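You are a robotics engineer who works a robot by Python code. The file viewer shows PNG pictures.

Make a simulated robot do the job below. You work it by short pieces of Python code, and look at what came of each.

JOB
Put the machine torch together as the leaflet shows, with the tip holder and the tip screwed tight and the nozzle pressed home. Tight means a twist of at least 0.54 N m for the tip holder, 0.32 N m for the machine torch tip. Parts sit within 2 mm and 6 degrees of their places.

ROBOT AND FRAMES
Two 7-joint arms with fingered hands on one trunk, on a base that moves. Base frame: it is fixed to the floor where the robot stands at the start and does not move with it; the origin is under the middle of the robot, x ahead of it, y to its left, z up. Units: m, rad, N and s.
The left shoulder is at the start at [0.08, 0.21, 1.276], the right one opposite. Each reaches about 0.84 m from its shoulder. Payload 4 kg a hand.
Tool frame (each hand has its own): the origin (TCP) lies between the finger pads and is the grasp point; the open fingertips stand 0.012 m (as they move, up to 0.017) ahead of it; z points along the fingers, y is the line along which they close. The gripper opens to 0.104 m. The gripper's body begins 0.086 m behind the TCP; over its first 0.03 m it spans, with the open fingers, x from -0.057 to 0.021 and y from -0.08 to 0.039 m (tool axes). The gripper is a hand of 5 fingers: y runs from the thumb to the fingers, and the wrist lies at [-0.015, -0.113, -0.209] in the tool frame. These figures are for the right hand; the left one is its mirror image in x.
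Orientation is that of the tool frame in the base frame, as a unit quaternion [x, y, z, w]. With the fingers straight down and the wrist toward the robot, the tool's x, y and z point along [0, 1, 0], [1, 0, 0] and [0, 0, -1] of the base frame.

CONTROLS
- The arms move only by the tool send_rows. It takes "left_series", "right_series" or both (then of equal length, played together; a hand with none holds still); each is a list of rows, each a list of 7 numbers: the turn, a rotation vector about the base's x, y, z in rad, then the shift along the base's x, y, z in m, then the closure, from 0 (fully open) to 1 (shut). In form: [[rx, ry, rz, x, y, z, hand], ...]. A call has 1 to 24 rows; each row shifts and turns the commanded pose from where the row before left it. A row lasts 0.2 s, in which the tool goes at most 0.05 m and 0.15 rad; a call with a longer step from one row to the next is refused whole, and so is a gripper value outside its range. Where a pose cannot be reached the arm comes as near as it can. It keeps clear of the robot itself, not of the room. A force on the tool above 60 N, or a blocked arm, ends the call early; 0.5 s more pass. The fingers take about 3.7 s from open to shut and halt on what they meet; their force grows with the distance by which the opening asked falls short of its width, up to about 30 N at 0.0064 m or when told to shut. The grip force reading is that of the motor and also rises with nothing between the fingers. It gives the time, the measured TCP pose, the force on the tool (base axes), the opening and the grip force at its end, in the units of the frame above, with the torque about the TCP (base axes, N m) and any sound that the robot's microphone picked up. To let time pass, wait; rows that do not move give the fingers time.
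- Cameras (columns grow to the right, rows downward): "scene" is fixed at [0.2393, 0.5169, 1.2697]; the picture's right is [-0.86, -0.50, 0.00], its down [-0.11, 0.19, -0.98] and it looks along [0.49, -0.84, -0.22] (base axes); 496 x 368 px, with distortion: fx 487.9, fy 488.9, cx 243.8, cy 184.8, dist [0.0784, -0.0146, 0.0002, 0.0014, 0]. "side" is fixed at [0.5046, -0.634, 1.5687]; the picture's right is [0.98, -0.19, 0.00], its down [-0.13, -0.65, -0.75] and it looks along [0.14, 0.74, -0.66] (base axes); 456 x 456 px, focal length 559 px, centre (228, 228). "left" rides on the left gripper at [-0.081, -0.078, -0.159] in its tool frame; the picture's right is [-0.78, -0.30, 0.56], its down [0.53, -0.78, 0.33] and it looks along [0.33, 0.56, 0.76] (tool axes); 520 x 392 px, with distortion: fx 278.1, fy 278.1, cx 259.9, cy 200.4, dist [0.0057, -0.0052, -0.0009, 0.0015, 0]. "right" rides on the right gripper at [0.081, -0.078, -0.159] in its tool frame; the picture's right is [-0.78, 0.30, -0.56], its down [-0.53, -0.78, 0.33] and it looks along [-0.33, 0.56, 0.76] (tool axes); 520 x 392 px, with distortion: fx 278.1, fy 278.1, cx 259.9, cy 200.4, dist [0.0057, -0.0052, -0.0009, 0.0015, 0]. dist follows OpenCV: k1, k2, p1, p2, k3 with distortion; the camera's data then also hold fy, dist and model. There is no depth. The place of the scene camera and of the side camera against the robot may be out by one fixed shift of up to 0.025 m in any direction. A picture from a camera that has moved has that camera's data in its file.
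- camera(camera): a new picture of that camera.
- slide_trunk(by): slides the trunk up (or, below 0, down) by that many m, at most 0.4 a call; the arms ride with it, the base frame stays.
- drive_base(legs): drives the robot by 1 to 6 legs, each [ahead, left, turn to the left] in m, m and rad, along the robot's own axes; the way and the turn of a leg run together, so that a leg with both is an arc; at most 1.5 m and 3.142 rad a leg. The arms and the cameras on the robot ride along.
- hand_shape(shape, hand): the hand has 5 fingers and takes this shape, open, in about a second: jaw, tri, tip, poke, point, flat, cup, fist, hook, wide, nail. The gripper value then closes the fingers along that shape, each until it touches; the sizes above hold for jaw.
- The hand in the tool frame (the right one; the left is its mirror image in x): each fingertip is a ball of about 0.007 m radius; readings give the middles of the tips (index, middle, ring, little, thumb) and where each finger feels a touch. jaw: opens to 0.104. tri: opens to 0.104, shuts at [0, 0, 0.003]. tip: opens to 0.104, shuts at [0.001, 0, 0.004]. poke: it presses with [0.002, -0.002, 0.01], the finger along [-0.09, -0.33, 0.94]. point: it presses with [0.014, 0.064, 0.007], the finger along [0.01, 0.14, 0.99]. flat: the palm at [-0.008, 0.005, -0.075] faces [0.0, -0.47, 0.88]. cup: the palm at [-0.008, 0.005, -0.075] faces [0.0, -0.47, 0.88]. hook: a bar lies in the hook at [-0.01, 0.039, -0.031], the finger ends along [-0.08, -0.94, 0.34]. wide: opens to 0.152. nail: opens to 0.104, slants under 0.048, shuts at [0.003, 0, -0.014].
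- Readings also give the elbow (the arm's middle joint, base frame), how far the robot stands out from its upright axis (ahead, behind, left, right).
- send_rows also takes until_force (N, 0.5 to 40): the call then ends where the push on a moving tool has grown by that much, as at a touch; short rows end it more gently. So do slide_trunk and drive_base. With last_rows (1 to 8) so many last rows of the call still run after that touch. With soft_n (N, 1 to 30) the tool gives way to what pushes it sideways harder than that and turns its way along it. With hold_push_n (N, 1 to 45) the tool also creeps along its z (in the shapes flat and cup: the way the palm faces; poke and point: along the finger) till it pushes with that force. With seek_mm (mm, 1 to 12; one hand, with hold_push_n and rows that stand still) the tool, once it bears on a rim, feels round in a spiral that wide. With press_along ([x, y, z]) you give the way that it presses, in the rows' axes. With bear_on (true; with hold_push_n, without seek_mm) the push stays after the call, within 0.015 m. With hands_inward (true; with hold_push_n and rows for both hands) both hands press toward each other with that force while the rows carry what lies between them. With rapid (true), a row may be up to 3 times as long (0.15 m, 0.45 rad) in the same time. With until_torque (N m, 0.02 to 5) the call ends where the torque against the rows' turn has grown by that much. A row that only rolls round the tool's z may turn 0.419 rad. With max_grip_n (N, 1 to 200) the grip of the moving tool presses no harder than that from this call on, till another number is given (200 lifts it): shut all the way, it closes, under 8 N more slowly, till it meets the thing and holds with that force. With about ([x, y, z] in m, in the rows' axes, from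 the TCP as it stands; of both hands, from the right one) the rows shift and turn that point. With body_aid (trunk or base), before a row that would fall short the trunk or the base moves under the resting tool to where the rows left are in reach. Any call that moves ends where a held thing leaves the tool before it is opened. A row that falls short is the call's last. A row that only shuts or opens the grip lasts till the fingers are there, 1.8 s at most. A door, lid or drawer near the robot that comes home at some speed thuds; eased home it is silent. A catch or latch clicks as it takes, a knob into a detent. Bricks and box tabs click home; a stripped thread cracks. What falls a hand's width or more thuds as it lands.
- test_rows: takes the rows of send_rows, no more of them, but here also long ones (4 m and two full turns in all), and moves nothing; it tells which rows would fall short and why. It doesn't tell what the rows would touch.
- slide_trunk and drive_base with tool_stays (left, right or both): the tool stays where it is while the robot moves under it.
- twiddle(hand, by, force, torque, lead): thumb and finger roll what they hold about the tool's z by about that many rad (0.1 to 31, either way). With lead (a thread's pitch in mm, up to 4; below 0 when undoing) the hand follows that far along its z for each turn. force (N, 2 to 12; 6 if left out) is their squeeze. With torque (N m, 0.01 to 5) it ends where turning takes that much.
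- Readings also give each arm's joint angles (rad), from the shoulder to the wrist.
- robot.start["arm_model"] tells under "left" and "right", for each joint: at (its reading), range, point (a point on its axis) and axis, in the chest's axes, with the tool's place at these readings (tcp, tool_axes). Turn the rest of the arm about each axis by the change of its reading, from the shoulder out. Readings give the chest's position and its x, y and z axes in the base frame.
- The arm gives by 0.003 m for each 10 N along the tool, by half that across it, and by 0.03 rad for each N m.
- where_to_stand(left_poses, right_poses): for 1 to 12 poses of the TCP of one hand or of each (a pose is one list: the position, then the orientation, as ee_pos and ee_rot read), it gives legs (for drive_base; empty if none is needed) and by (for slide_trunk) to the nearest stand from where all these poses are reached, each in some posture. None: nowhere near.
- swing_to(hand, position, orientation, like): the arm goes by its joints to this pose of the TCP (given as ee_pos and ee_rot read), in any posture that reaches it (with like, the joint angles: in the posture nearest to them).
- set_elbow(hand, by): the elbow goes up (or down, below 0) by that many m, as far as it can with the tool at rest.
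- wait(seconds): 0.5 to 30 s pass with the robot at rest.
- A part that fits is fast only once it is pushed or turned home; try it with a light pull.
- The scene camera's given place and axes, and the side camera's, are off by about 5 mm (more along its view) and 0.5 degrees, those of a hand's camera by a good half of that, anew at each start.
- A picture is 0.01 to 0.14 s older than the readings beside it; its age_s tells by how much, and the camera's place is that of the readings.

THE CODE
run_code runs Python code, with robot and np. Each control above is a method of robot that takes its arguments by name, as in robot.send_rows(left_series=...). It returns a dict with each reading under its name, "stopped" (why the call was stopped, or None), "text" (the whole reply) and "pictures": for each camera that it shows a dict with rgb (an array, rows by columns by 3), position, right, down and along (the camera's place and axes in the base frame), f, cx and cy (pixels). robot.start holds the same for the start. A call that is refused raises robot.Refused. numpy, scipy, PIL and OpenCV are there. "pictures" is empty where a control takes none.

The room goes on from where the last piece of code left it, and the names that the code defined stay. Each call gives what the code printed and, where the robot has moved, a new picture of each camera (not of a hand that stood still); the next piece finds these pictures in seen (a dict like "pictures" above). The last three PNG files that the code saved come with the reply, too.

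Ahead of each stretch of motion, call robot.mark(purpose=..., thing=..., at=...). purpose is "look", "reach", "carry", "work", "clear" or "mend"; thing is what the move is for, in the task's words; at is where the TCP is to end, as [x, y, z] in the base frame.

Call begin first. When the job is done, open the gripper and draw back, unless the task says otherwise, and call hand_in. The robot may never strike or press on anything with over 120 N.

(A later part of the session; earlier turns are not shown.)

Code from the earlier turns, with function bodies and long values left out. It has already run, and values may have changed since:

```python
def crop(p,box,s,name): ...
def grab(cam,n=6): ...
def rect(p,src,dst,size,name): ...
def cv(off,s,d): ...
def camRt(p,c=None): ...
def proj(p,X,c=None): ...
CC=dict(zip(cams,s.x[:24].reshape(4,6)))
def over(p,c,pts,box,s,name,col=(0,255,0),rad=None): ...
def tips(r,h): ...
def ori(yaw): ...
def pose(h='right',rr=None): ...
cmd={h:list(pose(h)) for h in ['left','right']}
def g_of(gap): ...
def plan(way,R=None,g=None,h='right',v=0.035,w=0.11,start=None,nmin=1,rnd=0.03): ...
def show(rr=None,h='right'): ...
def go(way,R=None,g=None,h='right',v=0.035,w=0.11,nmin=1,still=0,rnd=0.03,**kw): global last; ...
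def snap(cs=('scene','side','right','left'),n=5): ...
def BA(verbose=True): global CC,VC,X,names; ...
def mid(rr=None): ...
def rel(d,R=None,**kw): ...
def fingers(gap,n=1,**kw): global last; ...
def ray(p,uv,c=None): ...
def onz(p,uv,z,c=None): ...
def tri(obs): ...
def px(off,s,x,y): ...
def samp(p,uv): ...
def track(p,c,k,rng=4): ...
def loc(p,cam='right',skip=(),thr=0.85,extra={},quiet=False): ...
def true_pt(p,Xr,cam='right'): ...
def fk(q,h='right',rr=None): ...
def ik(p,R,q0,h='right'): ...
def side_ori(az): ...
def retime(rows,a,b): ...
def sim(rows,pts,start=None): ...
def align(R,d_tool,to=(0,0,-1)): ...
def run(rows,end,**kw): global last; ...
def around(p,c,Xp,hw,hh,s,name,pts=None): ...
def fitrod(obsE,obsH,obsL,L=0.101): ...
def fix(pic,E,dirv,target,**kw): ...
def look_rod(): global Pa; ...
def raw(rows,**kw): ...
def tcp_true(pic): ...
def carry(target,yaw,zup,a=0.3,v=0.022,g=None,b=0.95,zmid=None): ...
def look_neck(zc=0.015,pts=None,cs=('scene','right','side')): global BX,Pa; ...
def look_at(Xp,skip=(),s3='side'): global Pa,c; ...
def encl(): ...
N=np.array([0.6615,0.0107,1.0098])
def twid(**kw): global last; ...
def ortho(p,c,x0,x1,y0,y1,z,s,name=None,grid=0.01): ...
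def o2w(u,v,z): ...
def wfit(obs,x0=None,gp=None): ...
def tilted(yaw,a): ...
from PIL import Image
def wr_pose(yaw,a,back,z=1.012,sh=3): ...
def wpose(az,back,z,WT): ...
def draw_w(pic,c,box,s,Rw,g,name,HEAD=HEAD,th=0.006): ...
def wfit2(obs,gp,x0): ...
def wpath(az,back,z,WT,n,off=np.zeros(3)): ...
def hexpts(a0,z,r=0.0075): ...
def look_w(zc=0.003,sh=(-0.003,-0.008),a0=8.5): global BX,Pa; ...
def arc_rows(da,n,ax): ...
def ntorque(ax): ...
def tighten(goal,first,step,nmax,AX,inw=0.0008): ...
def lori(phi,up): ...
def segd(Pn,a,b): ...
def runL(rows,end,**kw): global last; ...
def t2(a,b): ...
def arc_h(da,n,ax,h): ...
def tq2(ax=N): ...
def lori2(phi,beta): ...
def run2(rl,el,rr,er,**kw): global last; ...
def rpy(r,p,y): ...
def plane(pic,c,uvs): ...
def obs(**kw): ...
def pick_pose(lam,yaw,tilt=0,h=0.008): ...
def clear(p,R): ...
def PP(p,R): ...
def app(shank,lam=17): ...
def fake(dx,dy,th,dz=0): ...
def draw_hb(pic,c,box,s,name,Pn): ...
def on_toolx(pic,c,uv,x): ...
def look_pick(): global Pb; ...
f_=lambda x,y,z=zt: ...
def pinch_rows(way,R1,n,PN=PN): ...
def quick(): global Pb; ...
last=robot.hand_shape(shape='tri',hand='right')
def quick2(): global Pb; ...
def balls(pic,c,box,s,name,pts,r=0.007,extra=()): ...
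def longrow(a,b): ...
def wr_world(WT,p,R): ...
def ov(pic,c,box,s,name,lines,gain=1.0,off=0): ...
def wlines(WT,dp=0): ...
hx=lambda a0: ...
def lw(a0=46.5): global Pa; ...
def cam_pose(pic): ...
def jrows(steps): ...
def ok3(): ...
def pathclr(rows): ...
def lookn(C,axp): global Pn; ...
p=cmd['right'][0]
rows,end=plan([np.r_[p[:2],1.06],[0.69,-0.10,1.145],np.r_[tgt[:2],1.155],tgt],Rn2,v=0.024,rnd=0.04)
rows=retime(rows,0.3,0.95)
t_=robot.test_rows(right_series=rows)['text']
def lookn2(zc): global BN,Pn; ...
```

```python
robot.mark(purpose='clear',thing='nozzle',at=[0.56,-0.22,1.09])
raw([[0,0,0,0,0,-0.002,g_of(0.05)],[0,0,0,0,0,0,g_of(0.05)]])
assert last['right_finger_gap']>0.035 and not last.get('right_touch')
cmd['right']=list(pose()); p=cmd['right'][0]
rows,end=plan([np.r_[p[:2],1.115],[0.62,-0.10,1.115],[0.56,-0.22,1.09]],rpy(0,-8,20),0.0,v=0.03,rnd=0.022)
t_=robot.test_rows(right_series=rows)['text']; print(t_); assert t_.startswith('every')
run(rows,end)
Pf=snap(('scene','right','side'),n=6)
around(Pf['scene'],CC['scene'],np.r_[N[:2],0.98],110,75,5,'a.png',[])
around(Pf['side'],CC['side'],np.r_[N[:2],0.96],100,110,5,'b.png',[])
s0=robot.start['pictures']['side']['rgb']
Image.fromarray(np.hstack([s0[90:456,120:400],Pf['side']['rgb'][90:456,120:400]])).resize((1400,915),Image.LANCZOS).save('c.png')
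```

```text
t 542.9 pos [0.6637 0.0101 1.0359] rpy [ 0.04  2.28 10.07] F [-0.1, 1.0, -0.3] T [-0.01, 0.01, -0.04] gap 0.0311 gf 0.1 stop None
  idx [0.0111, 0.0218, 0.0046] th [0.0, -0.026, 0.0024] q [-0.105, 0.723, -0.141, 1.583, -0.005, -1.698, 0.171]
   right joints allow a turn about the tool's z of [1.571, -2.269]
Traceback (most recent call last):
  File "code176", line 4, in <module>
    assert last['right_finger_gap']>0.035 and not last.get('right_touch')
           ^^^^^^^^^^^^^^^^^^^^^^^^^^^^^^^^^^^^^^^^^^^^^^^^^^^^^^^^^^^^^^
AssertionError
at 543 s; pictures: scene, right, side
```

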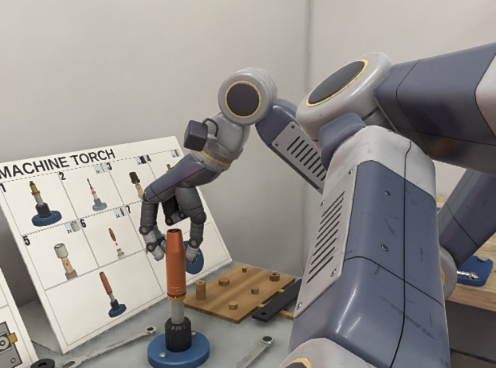

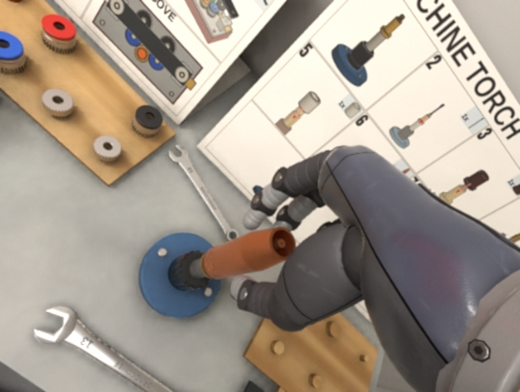

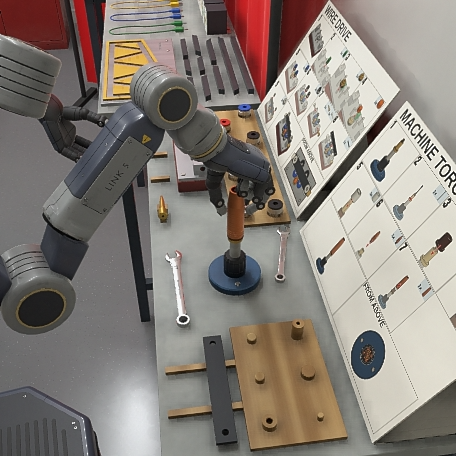

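```python
cmd['right']=list(pose()); p=cmd['right'][0]
rows,end=plan([np.r_[p[:2],1.115],[0.62,-0.10,1.115],[0.56,-0.22,1.09]],rpy(0,-8,20),0.0,v=0.03,rnd=0.022)
t_=robot.test_rows(right_series=rows)['text']; print(t_); assert t_.startswith('every')
run(rows,end)
Pf=snap(('scene','right','side'),n=6)
around(Pf['scene'],CC['scene'],np.r_[N[:2],0.98],110,75,5,'a.png',[])
around(Pf['side'],CC['side'],np.r_[N[:2],0.96],100,110,5,'b.png',[])
s0=robot.start['pictures']['side']['rgb']
Image.fromarray(np.hstack([s0[90:456,120:400],Pf['side']['rgb'][90:456,120:400]])).resize((1400,915),Image.LANCZOS).save('c.png')
```

```text
every row is in reach
right fingertips at the last pose, as now bent (base frame): [[0.586, -0.2, 1.09], [0.592, -0.219, 1.09], [0.554, -0.249, 1.149], [0.556, -0.26, 1.155], [0.529, -0.231, 1.082]]
t 546.6 pos [ 0.5624 -0.2199  1.0886] rpy [ 0.07 -8.08 19.84] F [0.2, -0.7, -0.3] T [0.0, 0.01, -0.01] gap 0.1014 gf 0.0 stop None
  idx [0.0095, 0.0586, 0.0031] th [0.0005, -0.06, 0.0003] q [0.436, 0.581, 0.215, 2.039, 0.517, -2.004, -0.52]
   right joints allow a turn about the tool's z of [2.618, -3.316]
a.png (66, 215, 286, 365) 5
b.png (134, 132, 334, 352) 5
at 547 s; pictures: scene, right, side, a.png, b.png, c.png
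```

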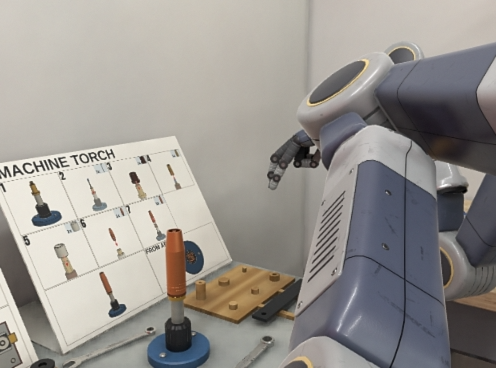

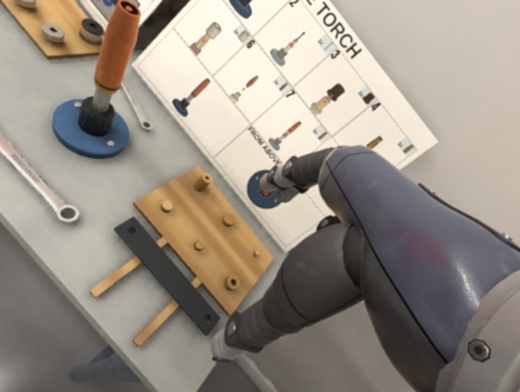

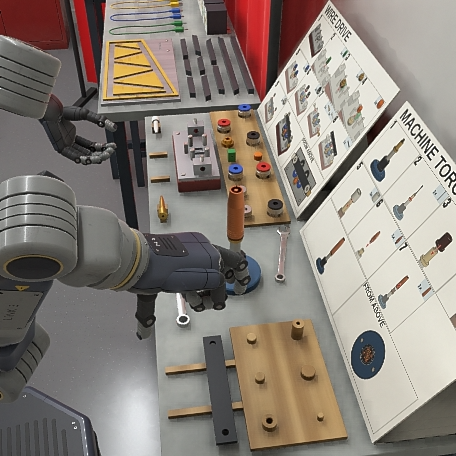

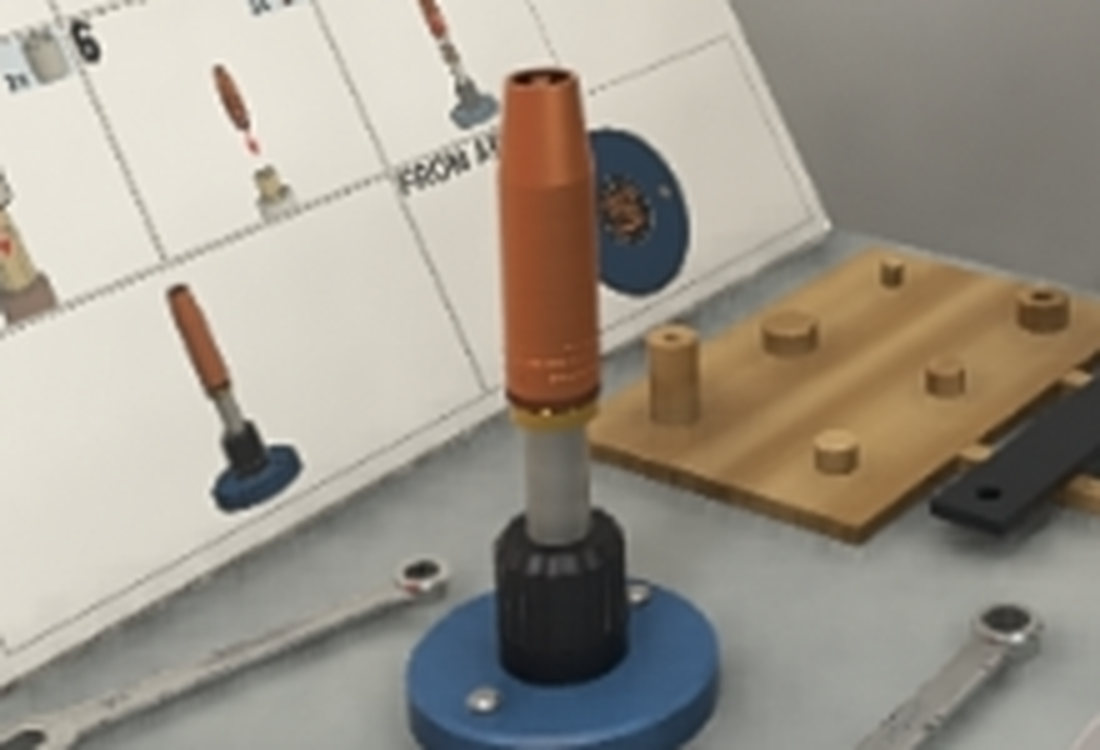

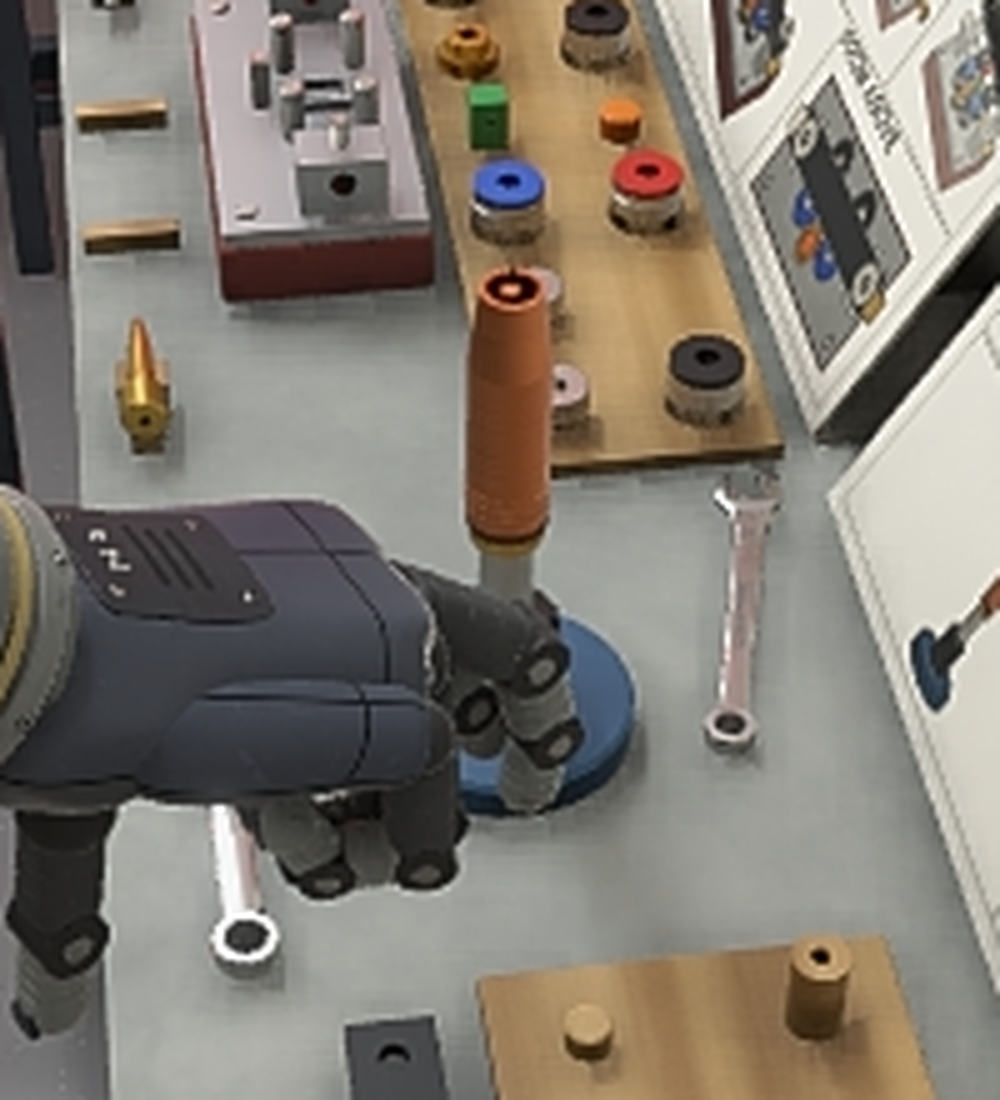

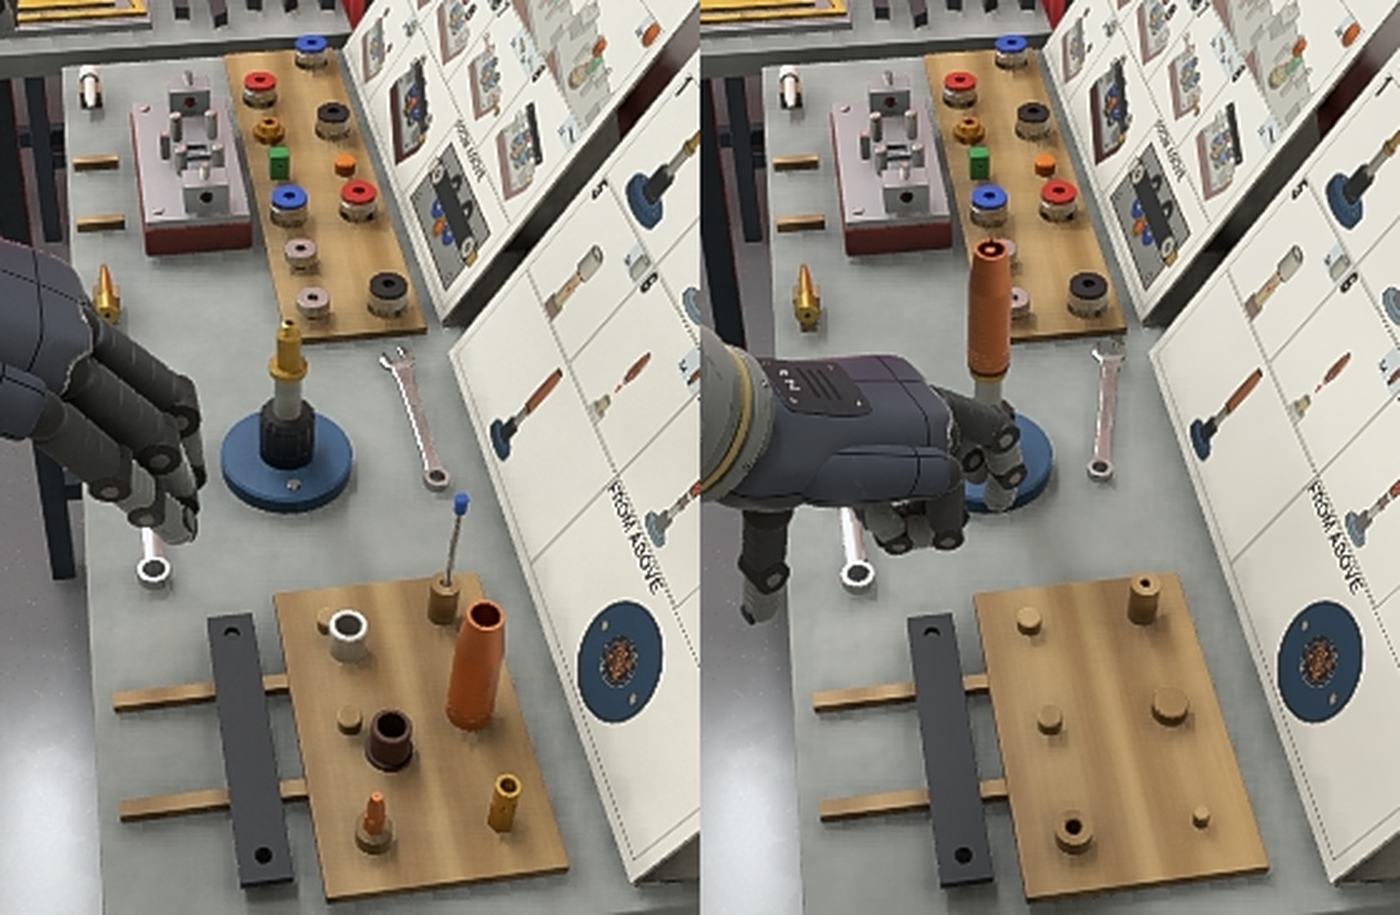

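```python
pl,Rl=pose('left'); cmd['left']=[pl,Rl]; print(pl,Rl.as_matrix().round(2))
rows,end=plan([pl+[-0.03,0.02,0.03]],None,0.0,h='left',nmin=10)
t_=robot.test_rows(left_series=rows)['text']; print(t_); assert t_.startswith('every')
robot.mark(purpose='clear',thing='left hand',at=list(map(float,end[0])))
last=robot.send_rows(left_series=rows+[[0]*7]); print(last['stopped'],last['left_ee_pos'],last['left_finger_gap'],last['left_ft_force'],last['right_finger_gap'])
```

```text
[0.4762 0.3168 0.9903] [[-0.32 -0.17  0.93]
 [-0.95  0.06 -0.32]
 [-0.   -0.98 -0.18]]
every row is in reach
left fingertips at the last pose, as now bent (base frame): [[0.448, 0.344, 0.996], [0.443, 0.328, 0.996], [0.433, 0.314, 0.996], [0.417, 0.302, 0.997], [0.453, 0.335, 1.043]]
None [0.4458, 0.3371, 1.0204] 0.1031 [0.9, -0.1, -0.9] 0.1014
at 549 s; pictures: scene, left, side
```

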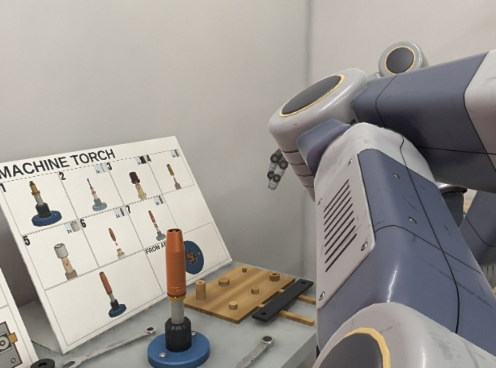

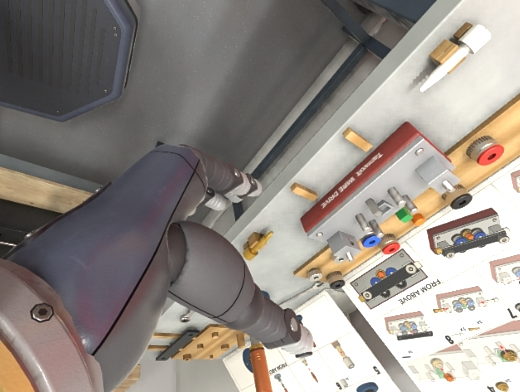

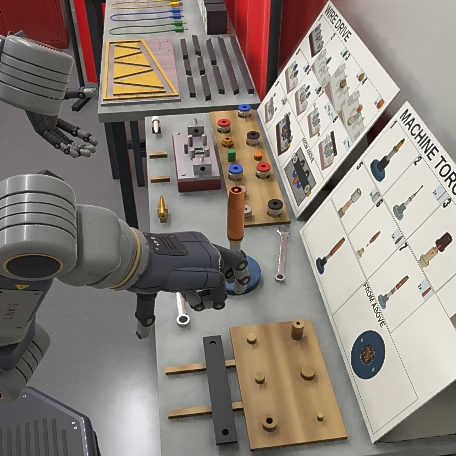

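Request:
hand_in()

```text
Handed in.
```

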